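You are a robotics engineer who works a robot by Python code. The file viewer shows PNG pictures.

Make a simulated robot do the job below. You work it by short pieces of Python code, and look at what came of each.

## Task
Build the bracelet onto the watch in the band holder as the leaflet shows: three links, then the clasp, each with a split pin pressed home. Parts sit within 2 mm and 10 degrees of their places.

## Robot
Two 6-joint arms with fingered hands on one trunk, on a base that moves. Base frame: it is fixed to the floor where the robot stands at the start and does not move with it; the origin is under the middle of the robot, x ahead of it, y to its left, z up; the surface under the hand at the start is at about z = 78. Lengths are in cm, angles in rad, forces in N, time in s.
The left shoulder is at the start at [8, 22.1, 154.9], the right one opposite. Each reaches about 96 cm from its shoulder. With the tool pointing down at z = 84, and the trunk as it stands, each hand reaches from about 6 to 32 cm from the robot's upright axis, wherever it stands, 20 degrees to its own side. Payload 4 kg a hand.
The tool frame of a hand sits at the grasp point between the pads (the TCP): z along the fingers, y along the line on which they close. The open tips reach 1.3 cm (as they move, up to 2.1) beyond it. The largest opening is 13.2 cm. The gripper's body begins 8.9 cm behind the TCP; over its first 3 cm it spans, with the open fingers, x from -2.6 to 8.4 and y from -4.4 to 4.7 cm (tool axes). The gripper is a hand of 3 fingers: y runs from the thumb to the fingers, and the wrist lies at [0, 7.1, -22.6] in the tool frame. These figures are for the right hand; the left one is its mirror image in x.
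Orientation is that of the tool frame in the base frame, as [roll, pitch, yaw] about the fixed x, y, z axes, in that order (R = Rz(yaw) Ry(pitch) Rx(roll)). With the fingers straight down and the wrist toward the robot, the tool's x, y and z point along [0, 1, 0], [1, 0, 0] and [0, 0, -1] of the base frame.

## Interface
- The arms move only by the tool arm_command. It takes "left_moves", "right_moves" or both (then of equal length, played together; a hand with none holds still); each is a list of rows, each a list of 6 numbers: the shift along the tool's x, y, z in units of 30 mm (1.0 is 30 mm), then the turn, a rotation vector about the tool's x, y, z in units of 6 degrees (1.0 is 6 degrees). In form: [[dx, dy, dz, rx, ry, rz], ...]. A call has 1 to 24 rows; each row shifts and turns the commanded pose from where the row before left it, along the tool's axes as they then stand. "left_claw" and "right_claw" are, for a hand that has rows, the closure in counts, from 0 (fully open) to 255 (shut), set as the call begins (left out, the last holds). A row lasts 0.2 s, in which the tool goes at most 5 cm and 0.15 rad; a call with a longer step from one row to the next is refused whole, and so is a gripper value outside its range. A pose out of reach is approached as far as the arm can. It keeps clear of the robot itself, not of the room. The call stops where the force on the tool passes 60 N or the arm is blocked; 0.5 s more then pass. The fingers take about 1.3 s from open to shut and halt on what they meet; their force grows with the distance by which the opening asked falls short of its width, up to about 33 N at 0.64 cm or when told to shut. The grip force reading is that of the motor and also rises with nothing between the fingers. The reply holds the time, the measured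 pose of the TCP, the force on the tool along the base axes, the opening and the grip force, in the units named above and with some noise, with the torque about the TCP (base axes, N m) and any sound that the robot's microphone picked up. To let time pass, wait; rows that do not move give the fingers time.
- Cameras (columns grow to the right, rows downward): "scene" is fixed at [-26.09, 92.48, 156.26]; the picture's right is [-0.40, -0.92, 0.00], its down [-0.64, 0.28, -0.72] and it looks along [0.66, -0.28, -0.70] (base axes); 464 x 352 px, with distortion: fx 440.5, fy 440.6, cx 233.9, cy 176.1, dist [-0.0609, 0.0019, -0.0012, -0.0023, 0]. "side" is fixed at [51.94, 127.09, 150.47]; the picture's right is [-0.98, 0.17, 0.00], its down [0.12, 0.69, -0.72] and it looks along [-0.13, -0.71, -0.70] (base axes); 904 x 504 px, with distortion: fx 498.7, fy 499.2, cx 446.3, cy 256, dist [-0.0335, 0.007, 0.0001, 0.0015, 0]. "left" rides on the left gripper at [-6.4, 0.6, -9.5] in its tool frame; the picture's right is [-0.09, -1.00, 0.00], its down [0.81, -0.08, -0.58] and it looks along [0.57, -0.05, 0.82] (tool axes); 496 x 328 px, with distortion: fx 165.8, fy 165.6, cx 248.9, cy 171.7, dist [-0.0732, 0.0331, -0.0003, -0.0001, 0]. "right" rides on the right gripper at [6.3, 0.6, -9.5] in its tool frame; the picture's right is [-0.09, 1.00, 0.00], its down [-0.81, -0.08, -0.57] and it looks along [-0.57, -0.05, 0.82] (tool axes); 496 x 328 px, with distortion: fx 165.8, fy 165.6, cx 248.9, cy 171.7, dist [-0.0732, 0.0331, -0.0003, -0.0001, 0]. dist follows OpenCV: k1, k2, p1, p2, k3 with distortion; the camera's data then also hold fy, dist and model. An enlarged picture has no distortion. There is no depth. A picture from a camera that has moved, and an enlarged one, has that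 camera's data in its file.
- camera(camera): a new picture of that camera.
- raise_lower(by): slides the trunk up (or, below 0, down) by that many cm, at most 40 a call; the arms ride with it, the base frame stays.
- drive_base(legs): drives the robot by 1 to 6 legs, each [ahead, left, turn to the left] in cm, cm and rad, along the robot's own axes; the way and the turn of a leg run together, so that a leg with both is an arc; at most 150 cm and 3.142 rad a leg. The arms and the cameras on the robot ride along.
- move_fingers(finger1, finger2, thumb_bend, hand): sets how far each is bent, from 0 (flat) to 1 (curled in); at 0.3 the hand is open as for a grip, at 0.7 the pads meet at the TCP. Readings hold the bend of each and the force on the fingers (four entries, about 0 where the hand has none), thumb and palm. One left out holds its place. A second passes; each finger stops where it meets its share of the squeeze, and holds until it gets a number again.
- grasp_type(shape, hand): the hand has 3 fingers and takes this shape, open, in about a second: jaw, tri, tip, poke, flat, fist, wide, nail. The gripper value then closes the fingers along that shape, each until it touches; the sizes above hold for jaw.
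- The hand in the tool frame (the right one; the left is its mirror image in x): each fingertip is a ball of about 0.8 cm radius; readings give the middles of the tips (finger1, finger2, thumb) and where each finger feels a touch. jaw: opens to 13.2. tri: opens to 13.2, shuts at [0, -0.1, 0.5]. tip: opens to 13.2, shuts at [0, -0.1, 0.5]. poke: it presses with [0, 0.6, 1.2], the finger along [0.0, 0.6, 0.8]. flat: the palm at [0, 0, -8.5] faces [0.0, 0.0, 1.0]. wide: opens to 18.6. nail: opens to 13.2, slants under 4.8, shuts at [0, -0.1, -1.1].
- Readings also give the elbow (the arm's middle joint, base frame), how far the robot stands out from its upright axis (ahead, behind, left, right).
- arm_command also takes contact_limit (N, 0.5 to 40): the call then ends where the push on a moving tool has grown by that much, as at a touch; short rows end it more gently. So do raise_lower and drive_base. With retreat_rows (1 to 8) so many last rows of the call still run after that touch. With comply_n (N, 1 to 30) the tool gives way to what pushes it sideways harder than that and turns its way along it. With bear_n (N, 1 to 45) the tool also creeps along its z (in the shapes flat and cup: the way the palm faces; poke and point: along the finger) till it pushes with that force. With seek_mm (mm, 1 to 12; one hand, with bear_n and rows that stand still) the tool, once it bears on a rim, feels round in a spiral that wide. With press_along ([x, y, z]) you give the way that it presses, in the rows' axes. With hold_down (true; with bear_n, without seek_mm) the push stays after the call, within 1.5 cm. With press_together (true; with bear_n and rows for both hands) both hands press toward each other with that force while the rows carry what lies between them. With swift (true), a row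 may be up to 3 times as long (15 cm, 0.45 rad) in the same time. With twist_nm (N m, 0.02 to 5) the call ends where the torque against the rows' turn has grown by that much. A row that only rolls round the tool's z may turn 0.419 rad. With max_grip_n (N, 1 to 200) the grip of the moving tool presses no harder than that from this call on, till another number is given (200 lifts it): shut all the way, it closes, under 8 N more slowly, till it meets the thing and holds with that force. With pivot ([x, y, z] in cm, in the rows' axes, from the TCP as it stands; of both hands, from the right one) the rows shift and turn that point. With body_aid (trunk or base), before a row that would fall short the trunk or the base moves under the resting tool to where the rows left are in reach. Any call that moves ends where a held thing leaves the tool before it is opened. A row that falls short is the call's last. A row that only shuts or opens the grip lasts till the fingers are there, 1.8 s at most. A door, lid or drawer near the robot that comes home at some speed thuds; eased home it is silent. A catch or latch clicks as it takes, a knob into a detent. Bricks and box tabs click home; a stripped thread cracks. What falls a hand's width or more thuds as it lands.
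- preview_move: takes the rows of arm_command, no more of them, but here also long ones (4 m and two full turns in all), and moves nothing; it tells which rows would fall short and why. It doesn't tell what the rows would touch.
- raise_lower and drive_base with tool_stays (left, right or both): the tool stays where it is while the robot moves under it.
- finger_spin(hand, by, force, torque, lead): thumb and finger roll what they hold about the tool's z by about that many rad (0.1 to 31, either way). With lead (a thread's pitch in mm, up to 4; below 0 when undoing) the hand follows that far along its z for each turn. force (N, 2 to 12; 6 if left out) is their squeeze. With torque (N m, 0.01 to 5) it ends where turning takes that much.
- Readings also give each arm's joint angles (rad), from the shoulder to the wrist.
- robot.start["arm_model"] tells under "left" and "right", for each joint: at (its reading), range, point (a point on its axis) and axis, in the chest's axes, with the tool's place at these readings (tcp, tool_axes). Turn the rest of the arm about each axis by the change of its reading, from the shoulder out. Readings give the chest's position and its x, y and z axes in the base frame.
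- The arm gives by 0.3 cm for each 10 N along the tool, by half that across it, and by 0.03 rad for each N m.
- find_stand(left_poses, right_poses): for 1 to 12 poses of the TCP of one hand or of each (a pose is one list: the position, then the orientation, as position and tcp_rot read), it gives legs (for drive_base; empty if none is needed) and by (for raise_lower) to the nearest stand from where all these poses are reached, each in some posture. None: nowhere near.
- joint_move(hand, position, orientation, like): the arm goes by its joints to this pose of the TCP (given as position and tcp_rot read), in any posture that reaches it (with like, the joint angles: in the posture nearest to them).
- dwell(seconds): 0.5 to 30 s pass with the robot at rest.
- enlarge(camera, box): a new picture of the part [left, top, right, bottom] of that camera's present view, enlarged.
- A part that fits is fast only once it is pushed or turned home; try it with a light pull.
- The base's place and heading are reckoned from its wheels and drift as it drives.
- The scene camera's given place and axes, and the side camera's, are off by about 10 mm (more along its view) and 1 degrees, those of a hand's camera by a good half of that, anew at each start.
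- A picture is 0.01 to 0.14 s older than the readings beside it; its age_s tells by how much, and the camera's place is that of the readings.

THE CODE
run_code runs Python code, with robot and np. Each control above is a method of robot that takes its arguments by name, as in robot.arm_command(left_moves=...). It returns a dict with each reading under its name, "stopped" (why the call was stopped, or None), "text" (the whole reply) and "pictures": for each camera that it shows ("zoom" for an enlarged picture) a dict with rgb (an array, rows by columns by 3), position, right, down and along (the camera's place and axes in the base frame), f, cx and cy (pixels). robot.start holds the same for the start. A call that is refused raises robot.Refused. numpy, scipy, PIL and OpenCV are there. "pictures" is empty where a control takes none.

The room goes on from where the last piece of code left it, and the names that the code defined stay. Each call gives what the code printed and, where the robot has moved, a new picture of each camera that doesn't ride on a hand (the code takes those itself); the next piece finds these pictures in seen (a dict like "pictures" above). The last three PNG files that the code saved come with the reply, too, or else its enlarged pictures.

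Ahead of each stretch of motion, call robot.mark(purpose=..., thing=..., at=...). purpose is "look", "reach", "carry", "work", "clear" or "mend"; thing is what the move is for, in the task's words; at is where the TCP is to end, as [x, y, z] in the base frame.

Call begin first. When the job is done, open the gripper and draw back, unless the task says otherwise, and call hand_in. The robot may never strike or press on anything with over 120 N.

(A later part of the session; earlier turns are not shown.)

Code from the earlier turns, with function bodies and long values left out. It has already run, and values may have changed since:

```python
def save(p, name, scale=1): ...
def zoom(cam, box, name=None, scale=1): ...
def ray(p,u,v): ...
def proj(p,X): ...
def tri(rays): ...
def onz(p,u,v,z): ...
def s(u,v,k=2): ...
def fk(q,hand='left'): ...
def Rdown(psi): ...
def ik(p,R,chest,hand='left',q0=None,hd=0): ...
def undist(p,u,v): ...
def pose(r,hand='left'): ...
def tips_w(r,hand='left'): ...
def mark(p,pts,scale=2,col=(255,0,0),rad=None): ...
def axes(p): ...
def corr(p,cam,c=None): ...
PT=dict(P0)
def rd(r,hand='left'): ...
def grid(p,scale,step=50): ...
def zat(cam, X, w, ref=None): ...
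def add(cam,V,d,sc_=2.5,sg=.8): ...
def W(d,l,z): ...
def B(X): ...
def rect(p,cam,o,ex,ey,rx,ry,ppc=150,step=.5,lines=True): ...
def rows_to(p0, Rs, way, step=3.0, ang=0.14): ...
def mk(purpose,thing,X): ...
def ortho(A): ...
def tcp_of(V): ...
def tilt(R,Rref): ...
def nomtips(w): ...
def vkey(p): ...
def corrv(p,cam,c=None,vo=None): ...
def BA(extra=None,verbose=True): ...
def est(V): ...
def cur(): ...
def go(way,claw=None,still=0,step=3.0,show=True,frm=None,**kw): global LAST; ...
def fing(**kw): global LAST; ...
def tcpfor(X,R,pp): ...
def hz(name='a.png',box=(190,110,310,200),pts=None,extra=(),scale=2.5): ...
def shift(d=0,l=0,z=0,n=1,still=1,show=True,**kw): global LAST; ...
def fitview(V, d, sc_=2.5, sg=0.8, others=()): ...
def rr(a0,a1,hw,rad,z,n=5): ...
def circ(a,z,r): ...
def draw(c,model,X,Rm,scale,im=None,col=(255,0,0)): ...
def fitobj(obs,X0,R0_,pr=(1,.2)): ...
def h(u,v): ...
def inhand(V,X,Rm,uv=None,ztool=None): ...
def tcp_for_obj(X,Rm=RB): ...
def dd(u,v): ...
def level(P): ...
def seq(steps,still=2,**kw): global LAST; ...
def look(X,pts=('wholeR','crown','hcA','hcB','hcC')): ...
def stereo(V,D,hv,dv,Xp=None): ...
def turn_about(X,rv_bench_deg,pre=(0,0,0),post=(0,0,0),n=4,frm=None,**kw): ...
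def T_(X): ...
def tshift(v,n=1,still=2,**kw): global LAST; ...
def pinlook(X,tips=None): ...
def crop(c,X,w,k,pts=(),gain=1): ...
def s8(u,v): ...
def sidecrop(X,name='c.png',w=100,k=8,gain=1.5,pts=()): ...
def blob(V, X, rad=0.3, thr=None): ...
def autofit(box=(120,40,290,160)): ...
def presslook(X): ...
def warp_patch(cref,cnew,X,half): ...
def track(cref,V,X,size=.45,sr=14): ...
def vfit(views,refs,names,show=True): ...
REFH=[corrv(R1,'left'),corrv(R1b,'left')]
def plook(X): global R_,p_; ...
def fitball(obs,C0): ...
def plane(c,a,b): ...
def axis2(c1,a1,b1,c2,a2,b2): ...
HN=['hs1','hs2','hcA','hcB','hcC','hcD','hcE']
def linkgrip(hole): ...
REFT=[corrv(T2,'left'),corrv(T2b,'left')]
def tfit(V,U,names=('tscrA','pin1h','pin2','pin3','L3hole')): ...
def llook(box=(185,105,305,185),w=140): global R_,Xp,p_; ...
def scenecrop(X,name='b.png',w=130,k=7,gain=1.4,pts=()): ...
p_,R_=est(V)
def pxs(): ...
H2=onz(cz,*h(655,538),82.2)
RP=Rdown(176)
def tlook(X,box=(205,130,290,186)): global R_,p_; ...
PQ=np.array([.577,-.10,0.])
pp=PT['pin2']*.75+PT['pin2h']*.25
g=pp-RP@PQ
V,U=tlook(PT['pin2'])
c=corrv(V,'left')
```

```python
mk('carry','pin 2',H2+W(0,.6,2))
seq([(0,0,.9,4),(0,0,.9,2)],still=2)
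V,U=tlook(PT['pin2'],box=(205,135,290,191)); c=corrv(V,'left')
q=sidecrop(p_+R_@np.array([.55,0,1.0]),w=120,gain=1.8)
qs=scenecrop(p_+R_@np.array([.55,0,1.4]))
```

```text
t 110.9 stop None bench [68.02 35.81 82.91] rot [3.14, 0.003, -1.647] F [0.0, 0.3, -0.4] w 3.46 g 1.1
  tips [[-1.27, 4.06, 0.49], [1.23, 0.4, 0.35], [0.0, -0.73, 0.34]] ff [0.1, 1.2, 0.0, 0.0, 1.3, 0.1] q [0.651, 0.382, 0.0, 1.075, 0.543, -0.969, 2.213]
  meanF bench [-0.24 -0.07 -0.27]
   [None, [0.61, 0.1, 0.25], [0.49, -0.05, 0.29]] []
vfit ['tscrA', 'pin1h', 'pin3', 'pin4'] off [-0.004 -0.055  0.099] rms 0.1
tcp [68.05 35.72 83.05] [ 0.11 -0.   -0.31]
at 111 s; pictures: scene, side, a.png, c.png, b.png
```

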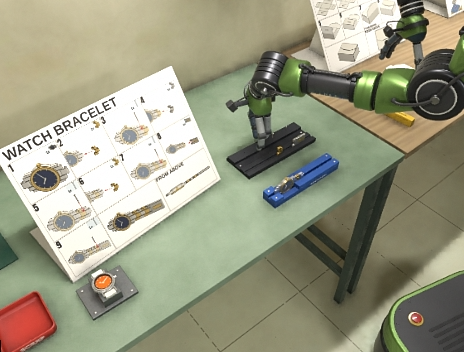

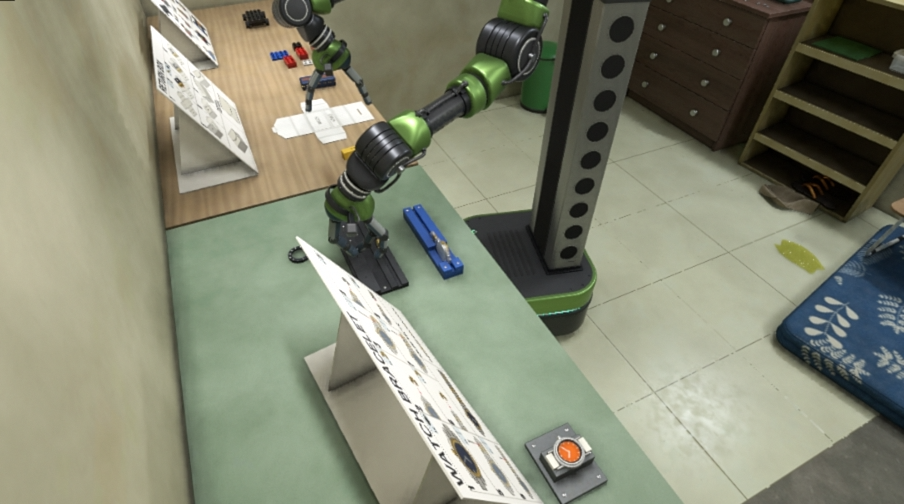

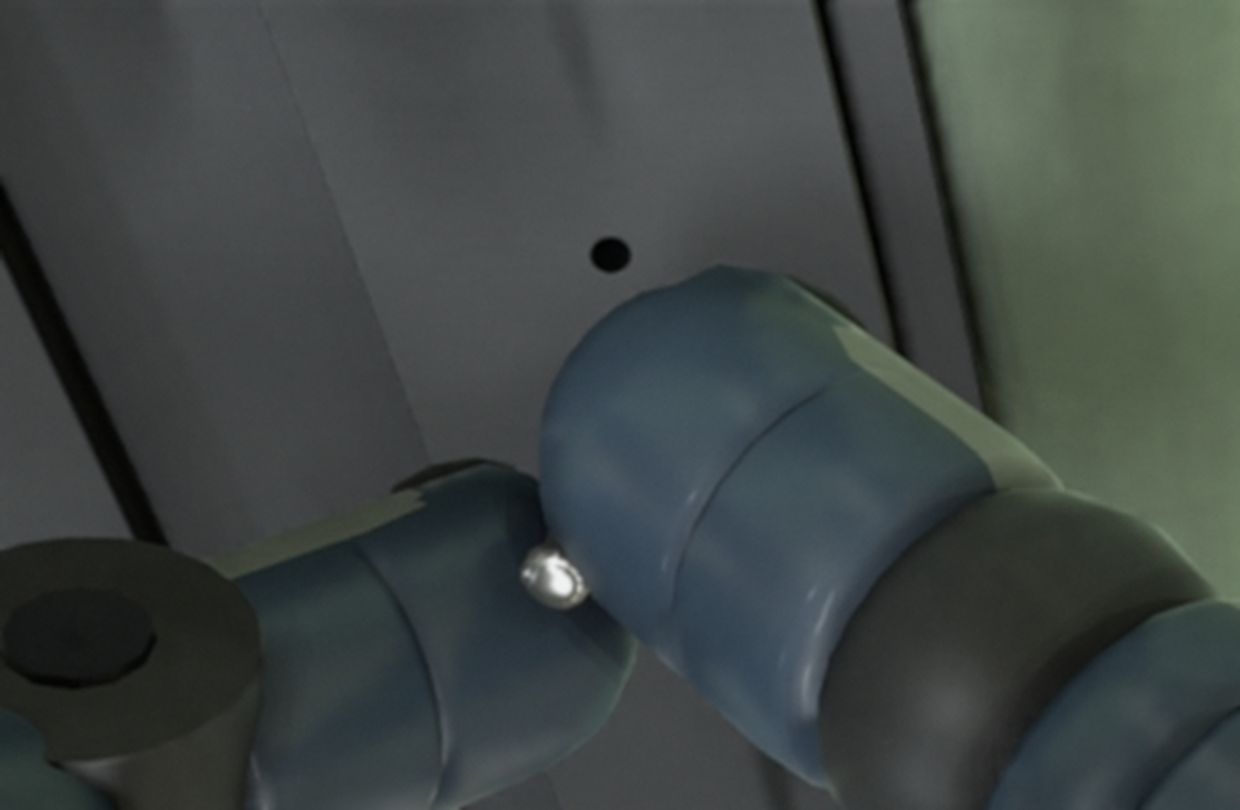

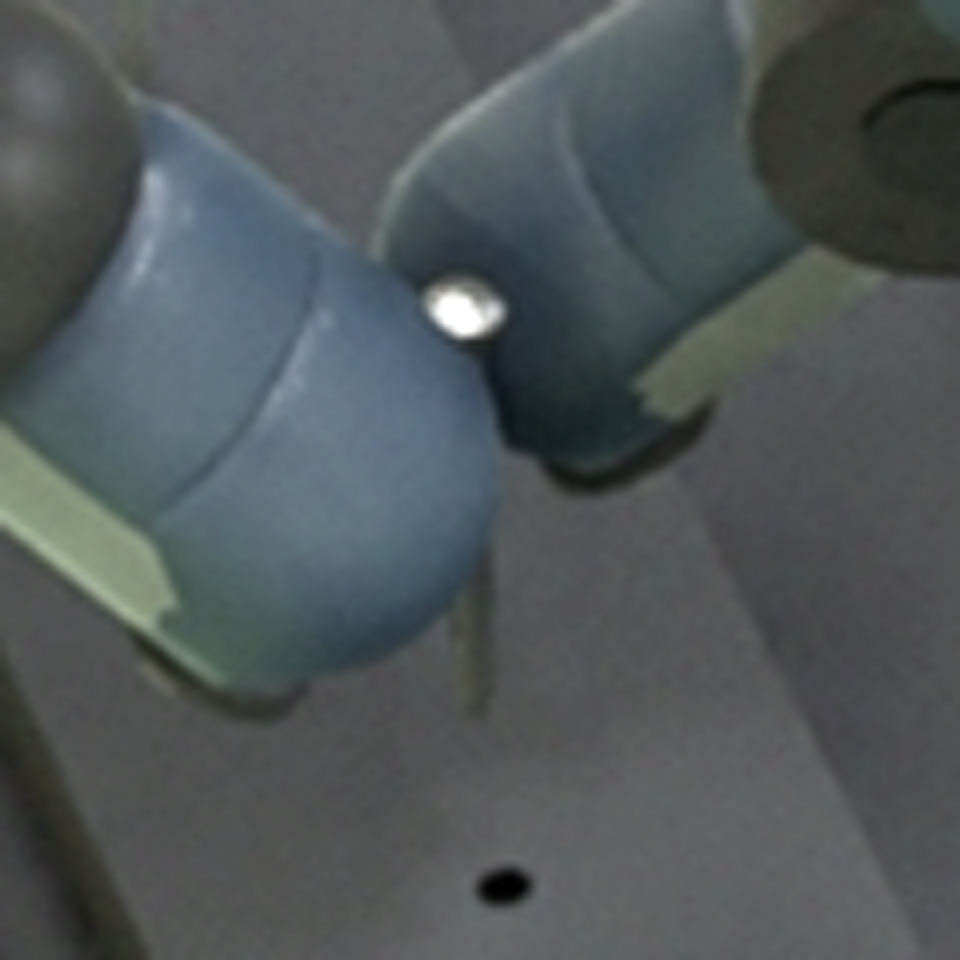

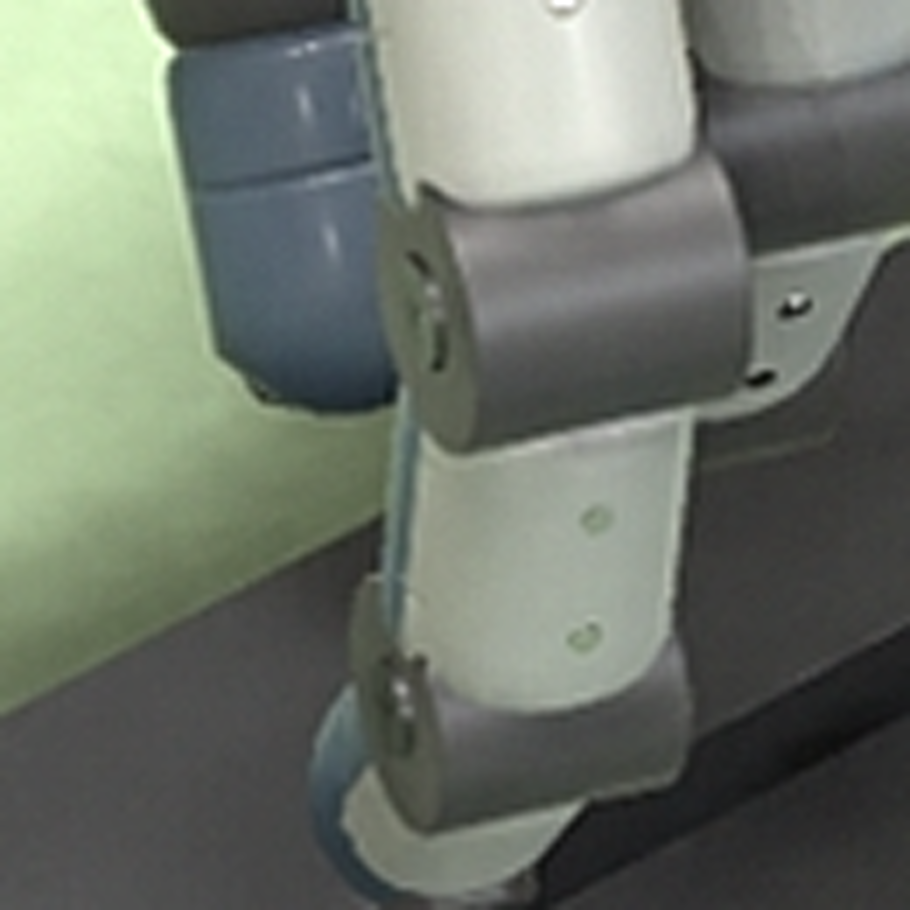

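```python
def onlen(cam,uv,X,L):
    o,d=ray(cam,*uv); b=d@(o-X); disc=b*b-((o-X)@(o-X)-L*L); ts=[-b+s_*np.sqrt(max(disc,0)) for s_ in (1,-1)]; P=[o+t*d for t in ts]
    return min(P,key=lambda Y:Y[2])
Hd,e=tri([ray(c,*h(553,576)),ray(q,*s8(465,308))]); print('tri head',T_(Hd),e)
Hd=onz(c,*h(553,576),p_[2]+.15); print('head',T_(Hd),T_(onz(q,*s8(465,308),p_[2]+.15)))
Hs=onz(q,*s8(465,308),p_[2]+.15); Tp=onlen(q,s8(477,718),Hs,2.4); print('tip',T_(Tp-Hs+Hd),'lean',B(Hs-Tp).round(2))
tipT=T_(Tp-Hs+Hd); headT=T_(Hd)
pe=H2+W(0,0,.65)-RP@tipT; print(B(pe).round(2))
p,R=p_,R_
go([(p+W(-1,0,1.2),R,1),(p+W(-4,0.3,2.4),R,1),(pe+W(3,0,.9),RP,3),(pe+W(.6,0,.5),RP,1),(pe,RP,2)],still=2,frm=(p,R))
def ilook(H):
    global p_,R_
    V=zoom('left',(195,120,290,183)); U=zoom('left',(60,0,360,198)); vfit([U],REFH,HN); p_,R_=est(V)
    print('tcp',B(p_).round(2),'pred tip',B(p_+R_@tipT).round(2),'hole',B(H).round(2))
    save(V,'a.png',2.5); q=sidecrop(H+W(0,0,1.2),w=120,gain=1.5); qs=scenecrop(H+W(0,0,.8),w=110,k=8); return V,U,q,qs
V,U,q,qs=ilook(H2)
```

```text
tri head [ 0.548  0.022 -0.039] [0.011828062584226287, 0.011828062584232057]
head [ 0.46   0.014 -0.151] [ 0.432  0.049 -0.151]
tip [ 0.515 -0.205  2.239] lean [-0.19  0.12  2.39]
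[51.58 36.96 85.09]
t 112.9 stop None bench [51.52 37.02 85.05] rot [3.142, -0.006, -1.637] F [-0.2, 0.0, -0.1] w 3.42 g 1.7
  tips [[-1.27, 4.06, 0.49], [1.23, 0.4, 0.35], [0.0, -0.73, 0.34]] ff [0.0, 1.2, 0.0, 0.0, 1.3, 0.0] q [0.848, -0.03, 0.0, 1.667, 0.576, -1.225, 2.143]
vfit ['hs1', 'hs2', 'hcE'] off [ 0.001 -0.034 -0.053] rms 0.08
tcp [51.69 36.95 85.11] pred tip [51.72 36.39 82.87] hole [51.6  36.41 82.2 ]
at 113 s; pictures: scene, side, a.png, c.png, b.png
```

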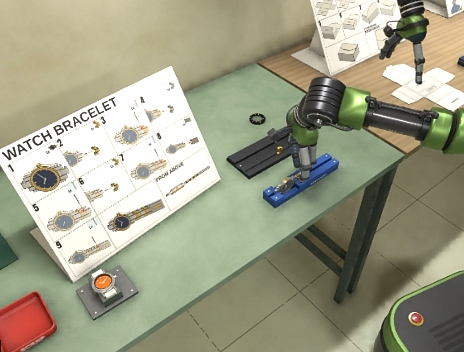

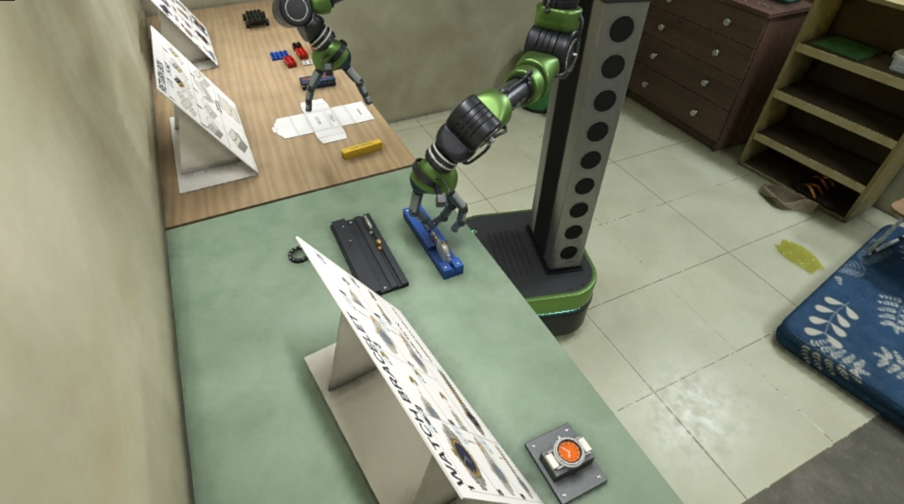

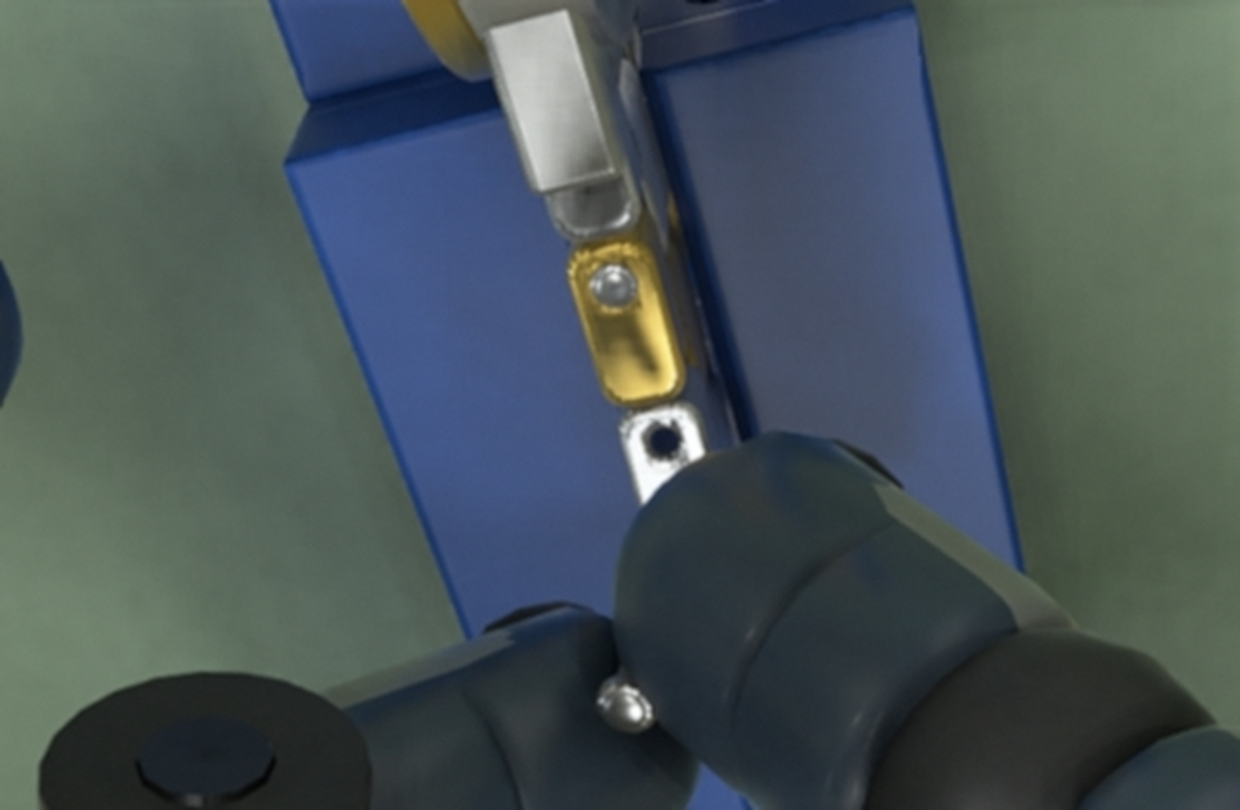

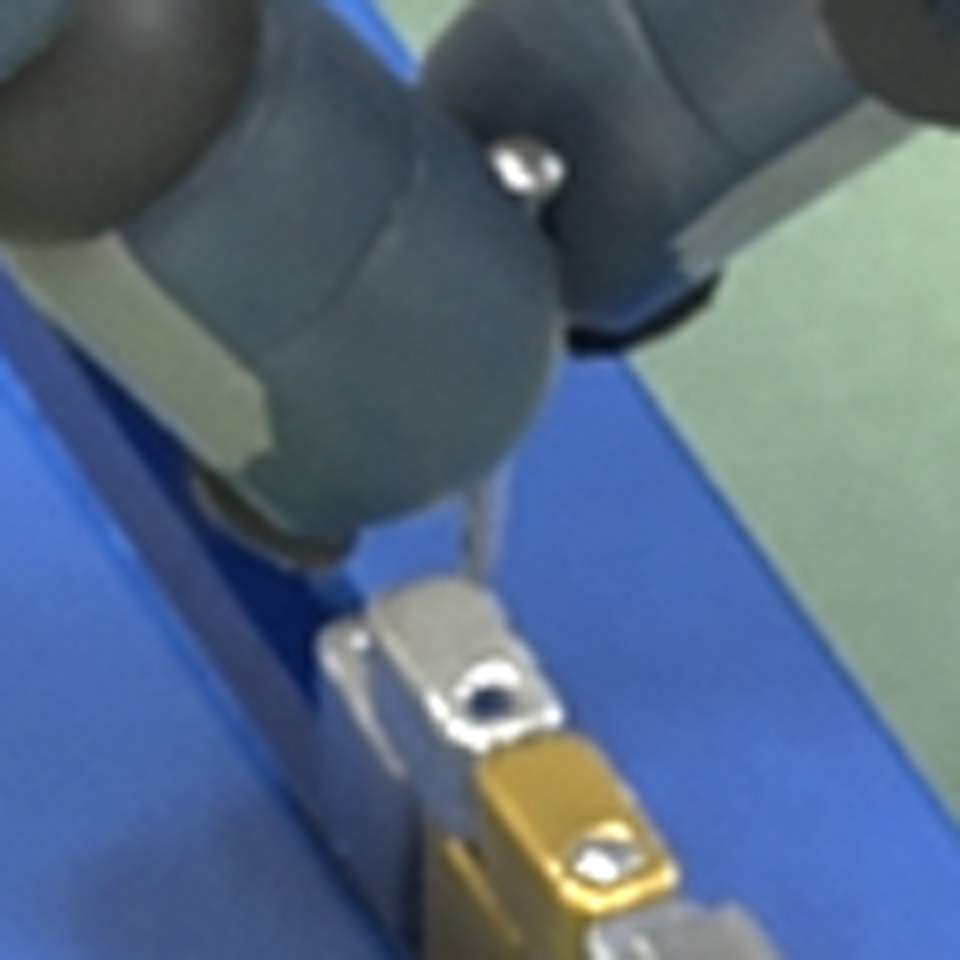

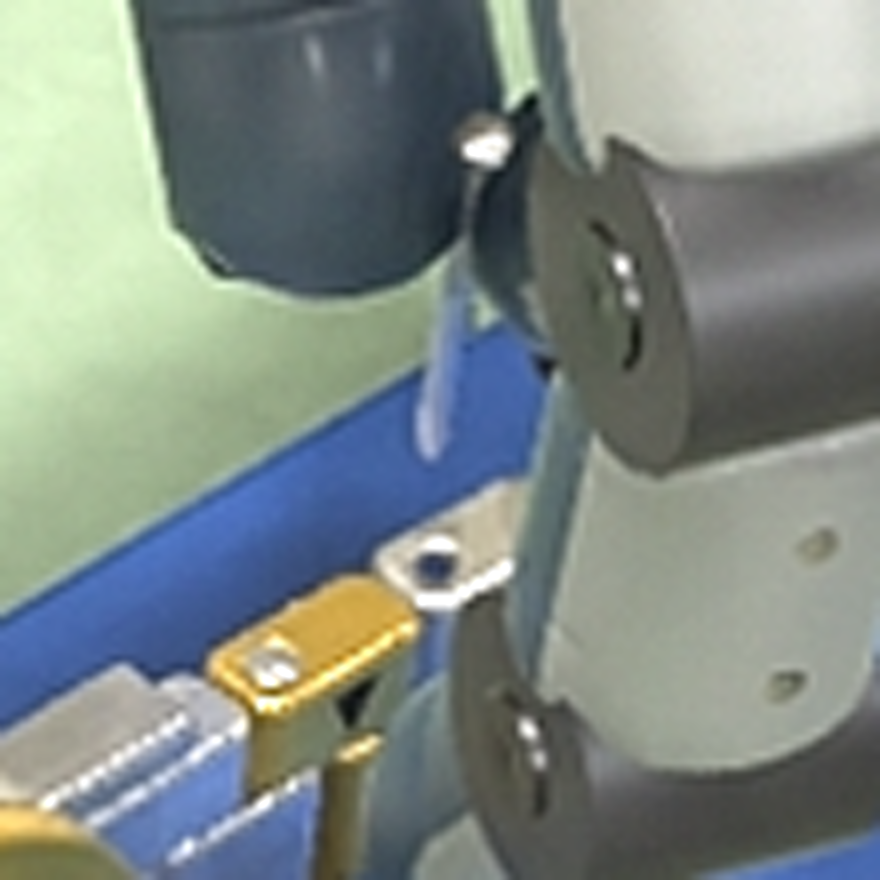

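```python
def pinfit(q,qs,side,scene,H):
    # side/scene: dict of pixel picks; both views are shifted so that the hole falls on H
    o1=proj(q,H)-s8(*side['hole']); o2=proj(qs,H)-s8(*scene['hole']); out={}
    for k in ('head','tip'):
        if k in side and k in scene:
            X,e=tri([ray(q,*(s8(*side[k])+o1)),ray(qs,*(s8(*scene[k])+o2))]); out[k]=X; print(k,B(X-H).round(3),round(e[0],3),'tool',T_(X))
    if len(out)==2:
        a=out['head']-out['tip']; print('len',np.linalg.norm(a).round(2),'axis',B(a/np.linalg.norm(a)).round(3))
    print('offs',(o1*8).round(),(o2*8).round()); return out
o=pinfit(q,qs,dict(head=(526,167),tip=(479,585),hole=(490,698)),dict(head=(486,141),tip=(431,461),hole=(436,564)),H2)
```

```text
head [-0.105  0.182  3.111] 0.009 tool [ 0.41   0.067 -0.199]
tip [0.072 0.059 0.715] 0.005 tool [ 0.46  -0.135  2.197]
len 2.41 axis [-0.073  0.051  0.996]
offs [-2. -2.] [-2. -6.]
at 113 s; pictures: none, as the robot has not moved
```

```python
tipT=T_(o['tip']); headT=T_(o['head'])
a=B(o['head']-o['tip']); a/=np.linalg.norm(a); d=np.array([0,0,.22])-B(o['tip']-H2)
turn_about(o['tip'],np.degrees([a[1],-a[0],0]),post=d,n=3,frm=(p_,R_))
V,U,q,qs=ilook(H2)
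```

```text
t 114.2 stop None bench [51.73 36.92 84.5 ] rot [3.054, 0.022, -1.637] F [0.2, 0.2, 0.0] w 3.42 g 1.7
  tips [[-1.27, 4.06, 0.49], [1.23, 0.4, 0.35], [0.0, -0.73, 0.34]] ff [0.1, 1.2, 0.1, 0.1, 1.3, 0.0] q [0.792, -0.009, 0.0, 1.646, 0.466, -1.229, 2.208]
  meanF bench [-0.12 -0.2  -0.34]
vfit ['hs1', 'hs2', 'hcE'] off [ 0.104 -0.099 -0.01 ] rms 0.12
tcp [51.75 36.78 84.6 ] pred tip [51.57 36.41 82.39] hole [51.6  36.41 82.2 ]
at 114 s; pictures: scene, side, a.png, c.png, b.png
```

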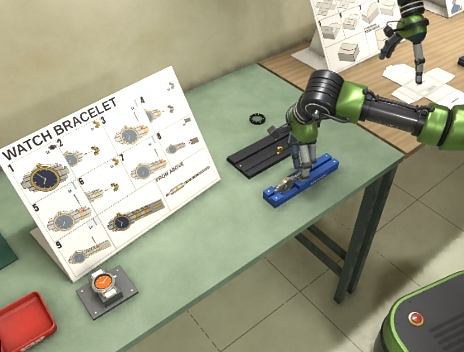

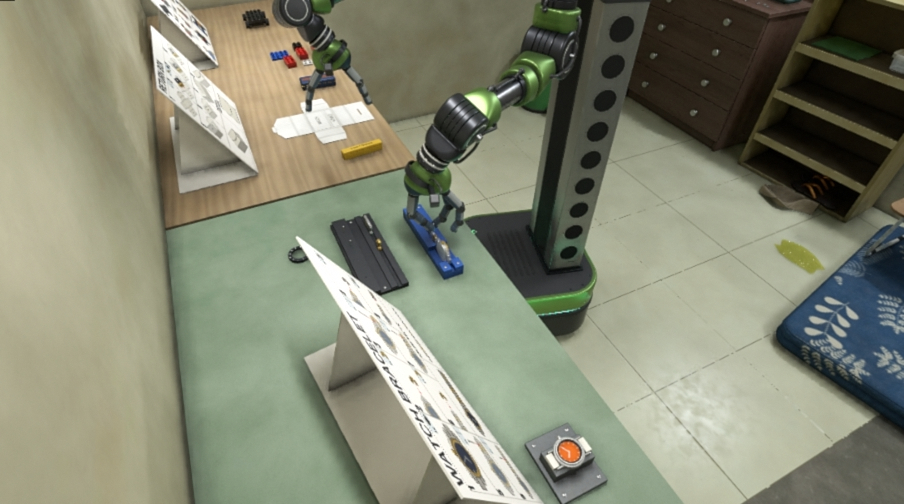

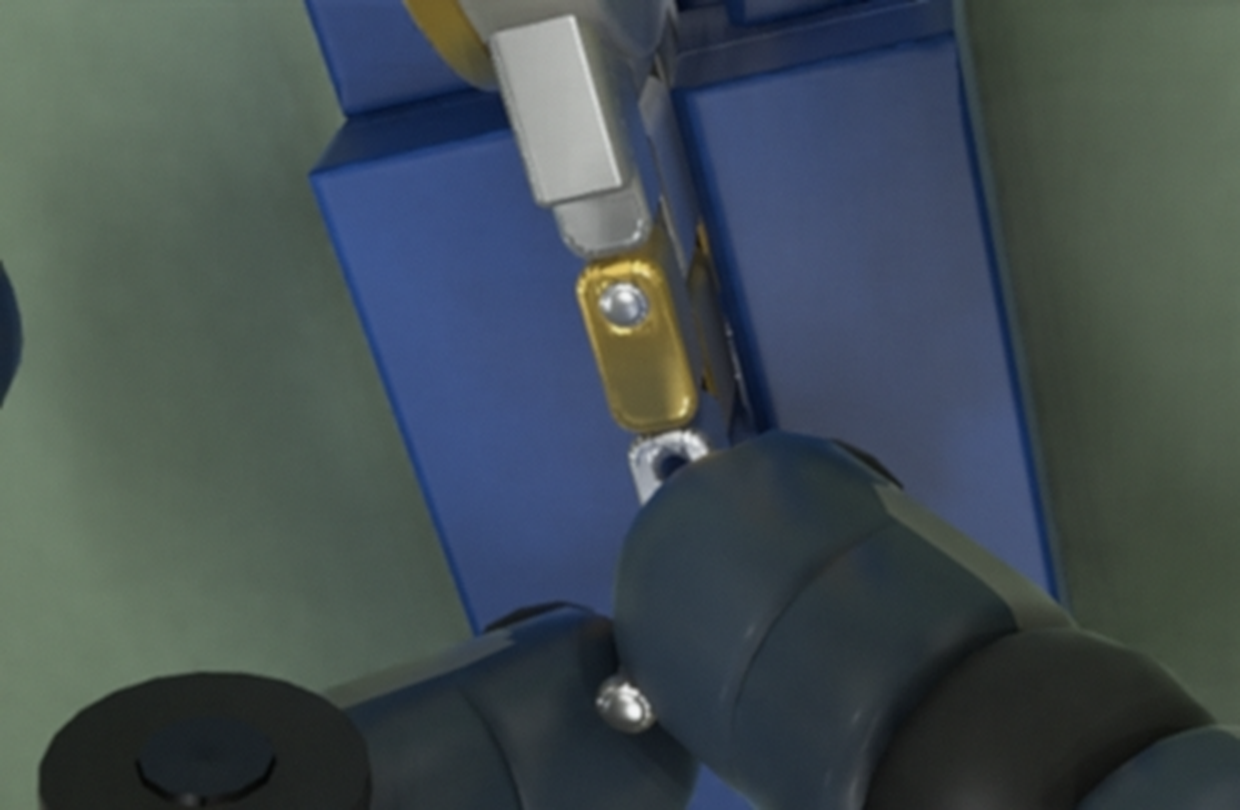

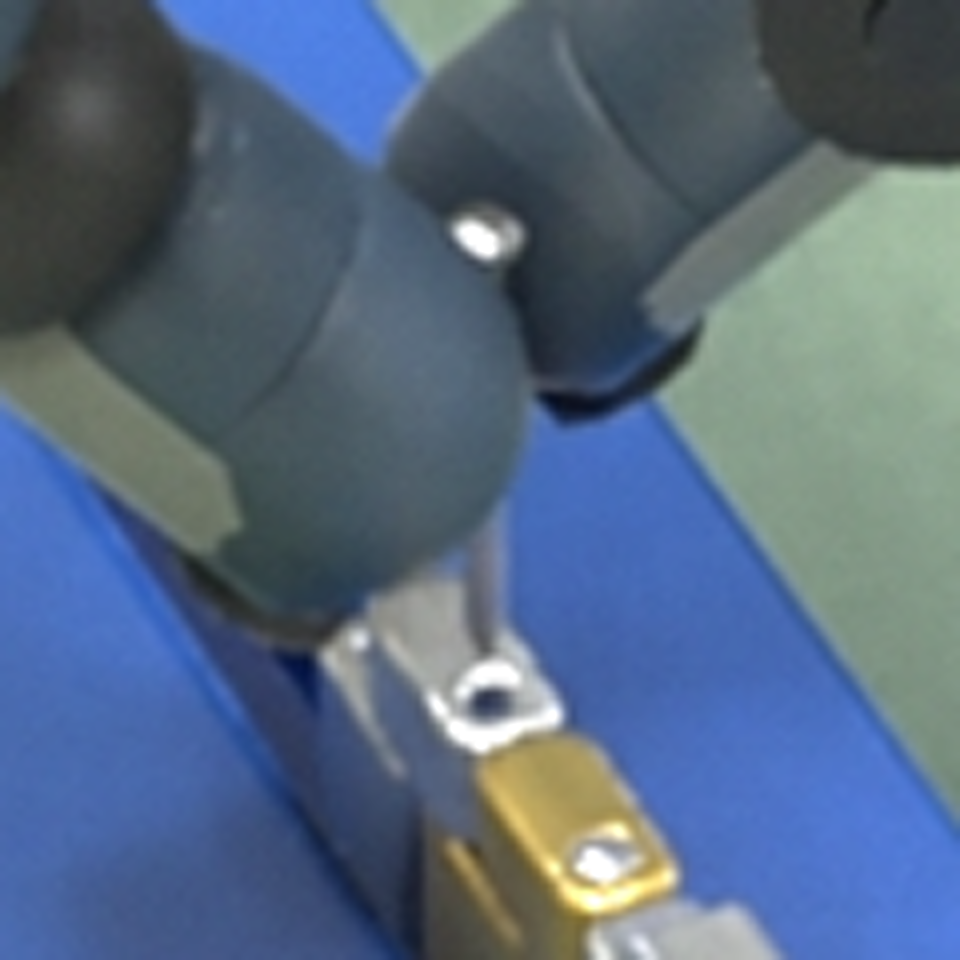

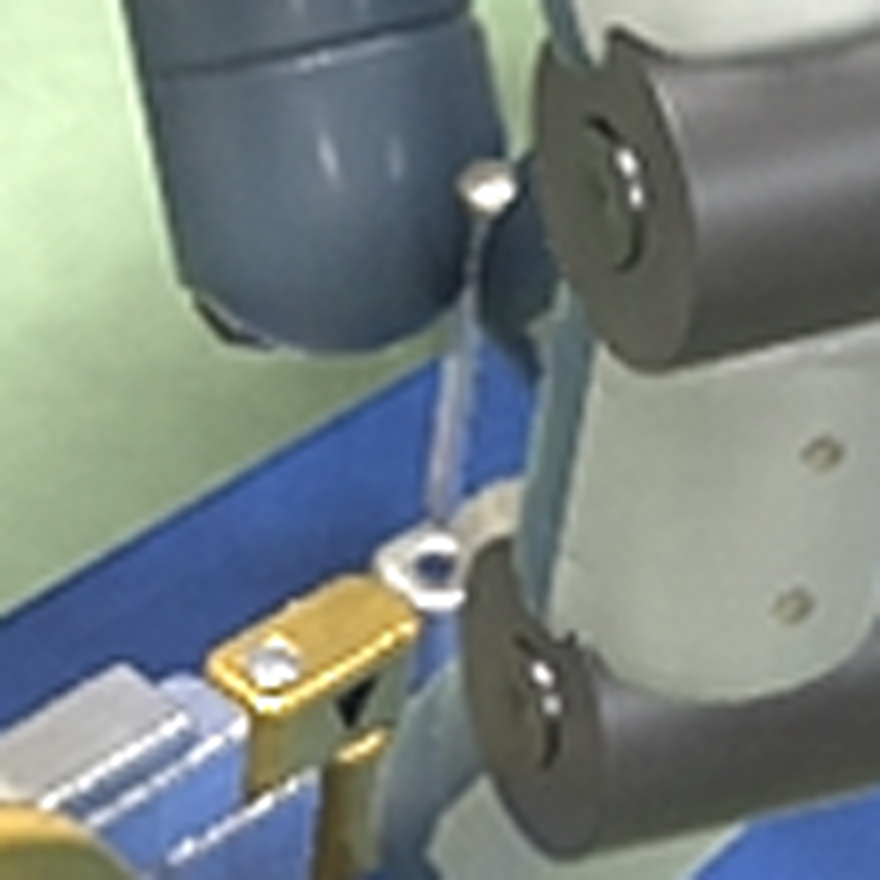

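```python
o=pinfit(q,qs,dict(head=(487,234),tip=(486,653),hole=(490,698)),dict(head=(488,186),tip=(439,523),hole=(436,564)),H2)
```

```text
head [-3.000e-03 -1.000e-03  2.631e+00] 0.004 tool [ 0.395  0.048 -0.235]
tip [ 0.019 -0.     0.271] 0.004 tool [ 0.441 -0.174  2.114]
len 2.36 axis [-0.01 -0.    1.  ]
offs [-2. -2.] [-2. -6.]
at 114 s; pictures: none, as the robot has not moved
```

```python
seq([(-.01,0,-.48,5)],still=2)
V,U,q,qs=ilook(H2)
```

```text
t 115.7 stop None bench [51.69 36.83 84.05] rot [3.057, 0.023, -1.64] F [0.7, 0.4, -0.1] w 3.42 g 1.5
  tips [[-1.27, 4.06, 0.49], [1.23, 0.4, 0.35], [0.0, -0.73, 0.34]] ff [0.0, 1.3, 0.1, 0.1, 1.4, 0.0] q [0.792, -0.009, 0.0, 1.632, 0.469, -1.215, 2.201]
  meanF bench [0.01 0.18 0.28]
   [None, [0.62, 0.07, 0.28], [0.4, -0.09, 0.26]] []
vfit ['hs1', 'hs2', 'hcD', 'hcE'] off [ 0.082 -0.027  0.057] rms 0.27
tcp [51.78 36.74 84.14] pred tip [51.6  36.38 81.93] hole [51.6  36.41 82.2 ]
at 116 s; pictures: scene, side, a.png, c.png, b.png
```

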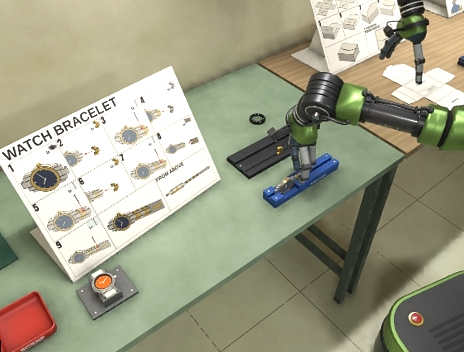

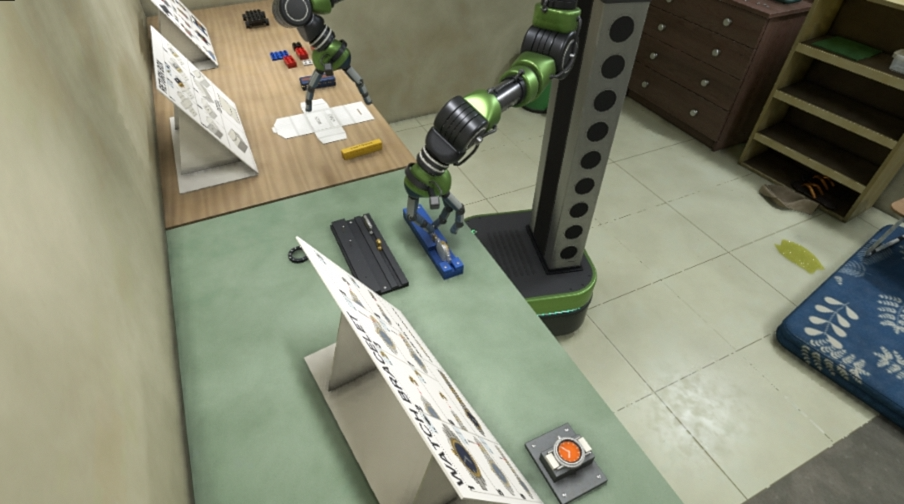

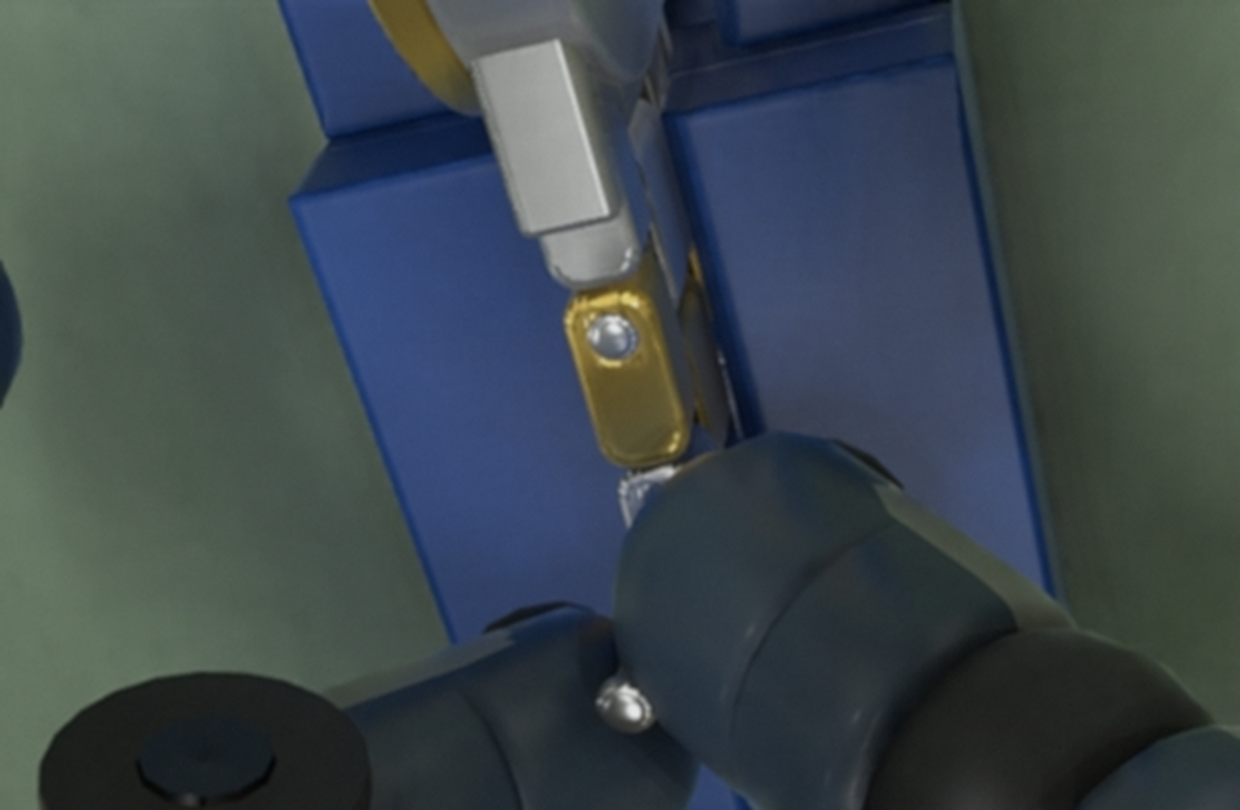

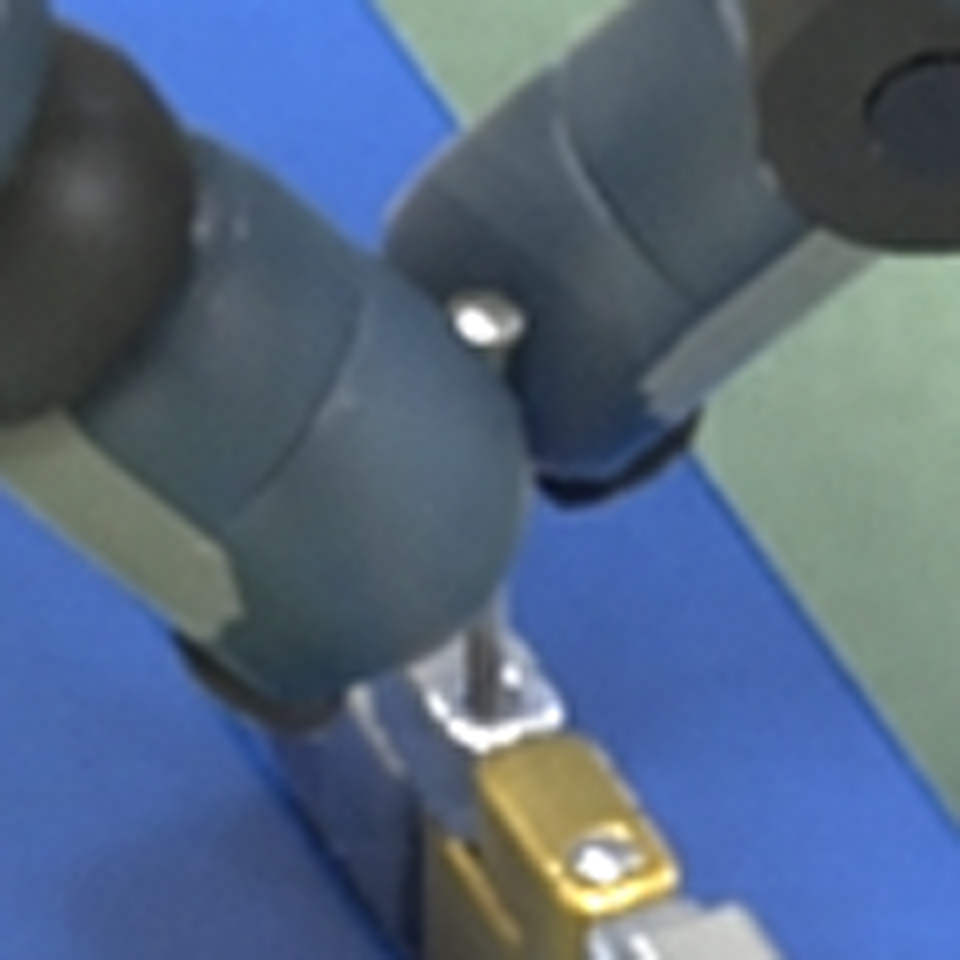

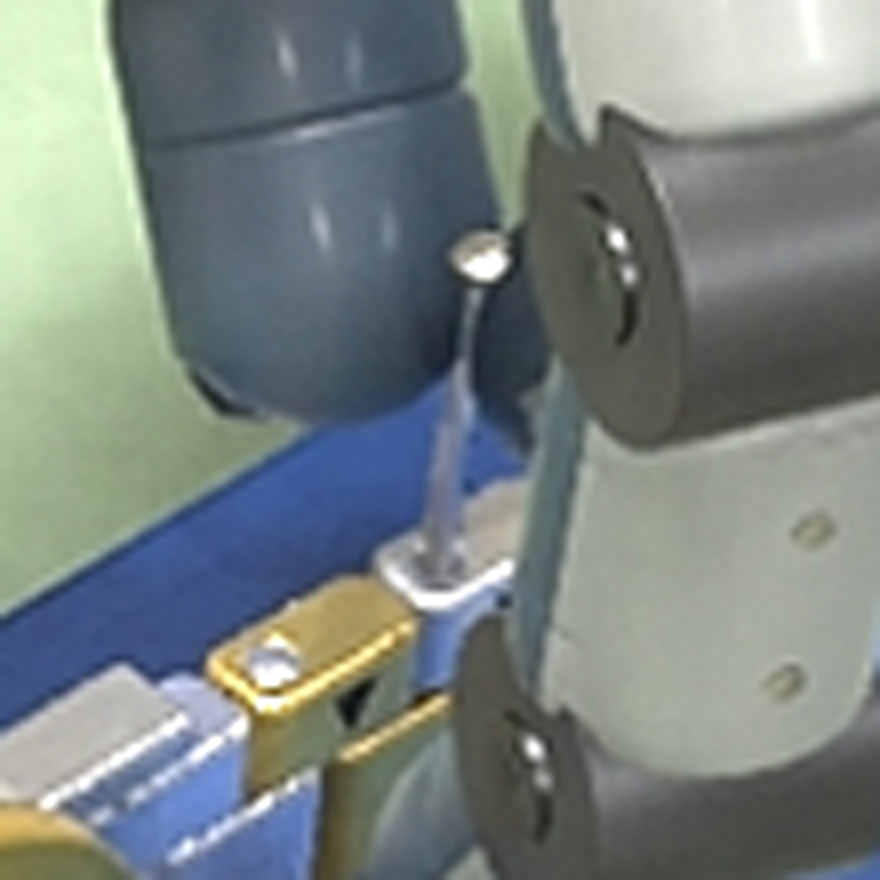

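```python
seq([(-.01,0.01,-.40,4)],still=2)
V,U,q,qs=ilook(H2)
```

```text
t 117.0 stop None bench [51.77 36.74 83.72] rot [3.057, 0.023, -1.64] F [-0.2, 0.2, 0.0] w 3.41 g 1.3
  tips [[-1.27, 4.06, 0.49], [1.23, 0.4, 0.35], [0.0, -0.73, 0.34]] ff [0.0, 1.1, 0.0, 0.0, 1.1, 0.0] q [0.791, -0.007, 0.0, 1.618, 0.471, -1.204, 2.196]
  meanF bench [-0.17  0.24 -0.22]
   [None, [0.66, 0.1, 0.27], [0.39, -0.14, 0.27]] []
vfit ['hs1', 'hs2', 'hcD', 'hcE'] off [ 0.156 -0.107  0.108] rms 0.28
tcp [51.78 36.73 83.75] pred tip [51.59 36.36 81.54] hole [51.6  36.41 82.2 ]
at 117 s; pictures: scene, side, a.png, c.png, b.png
```

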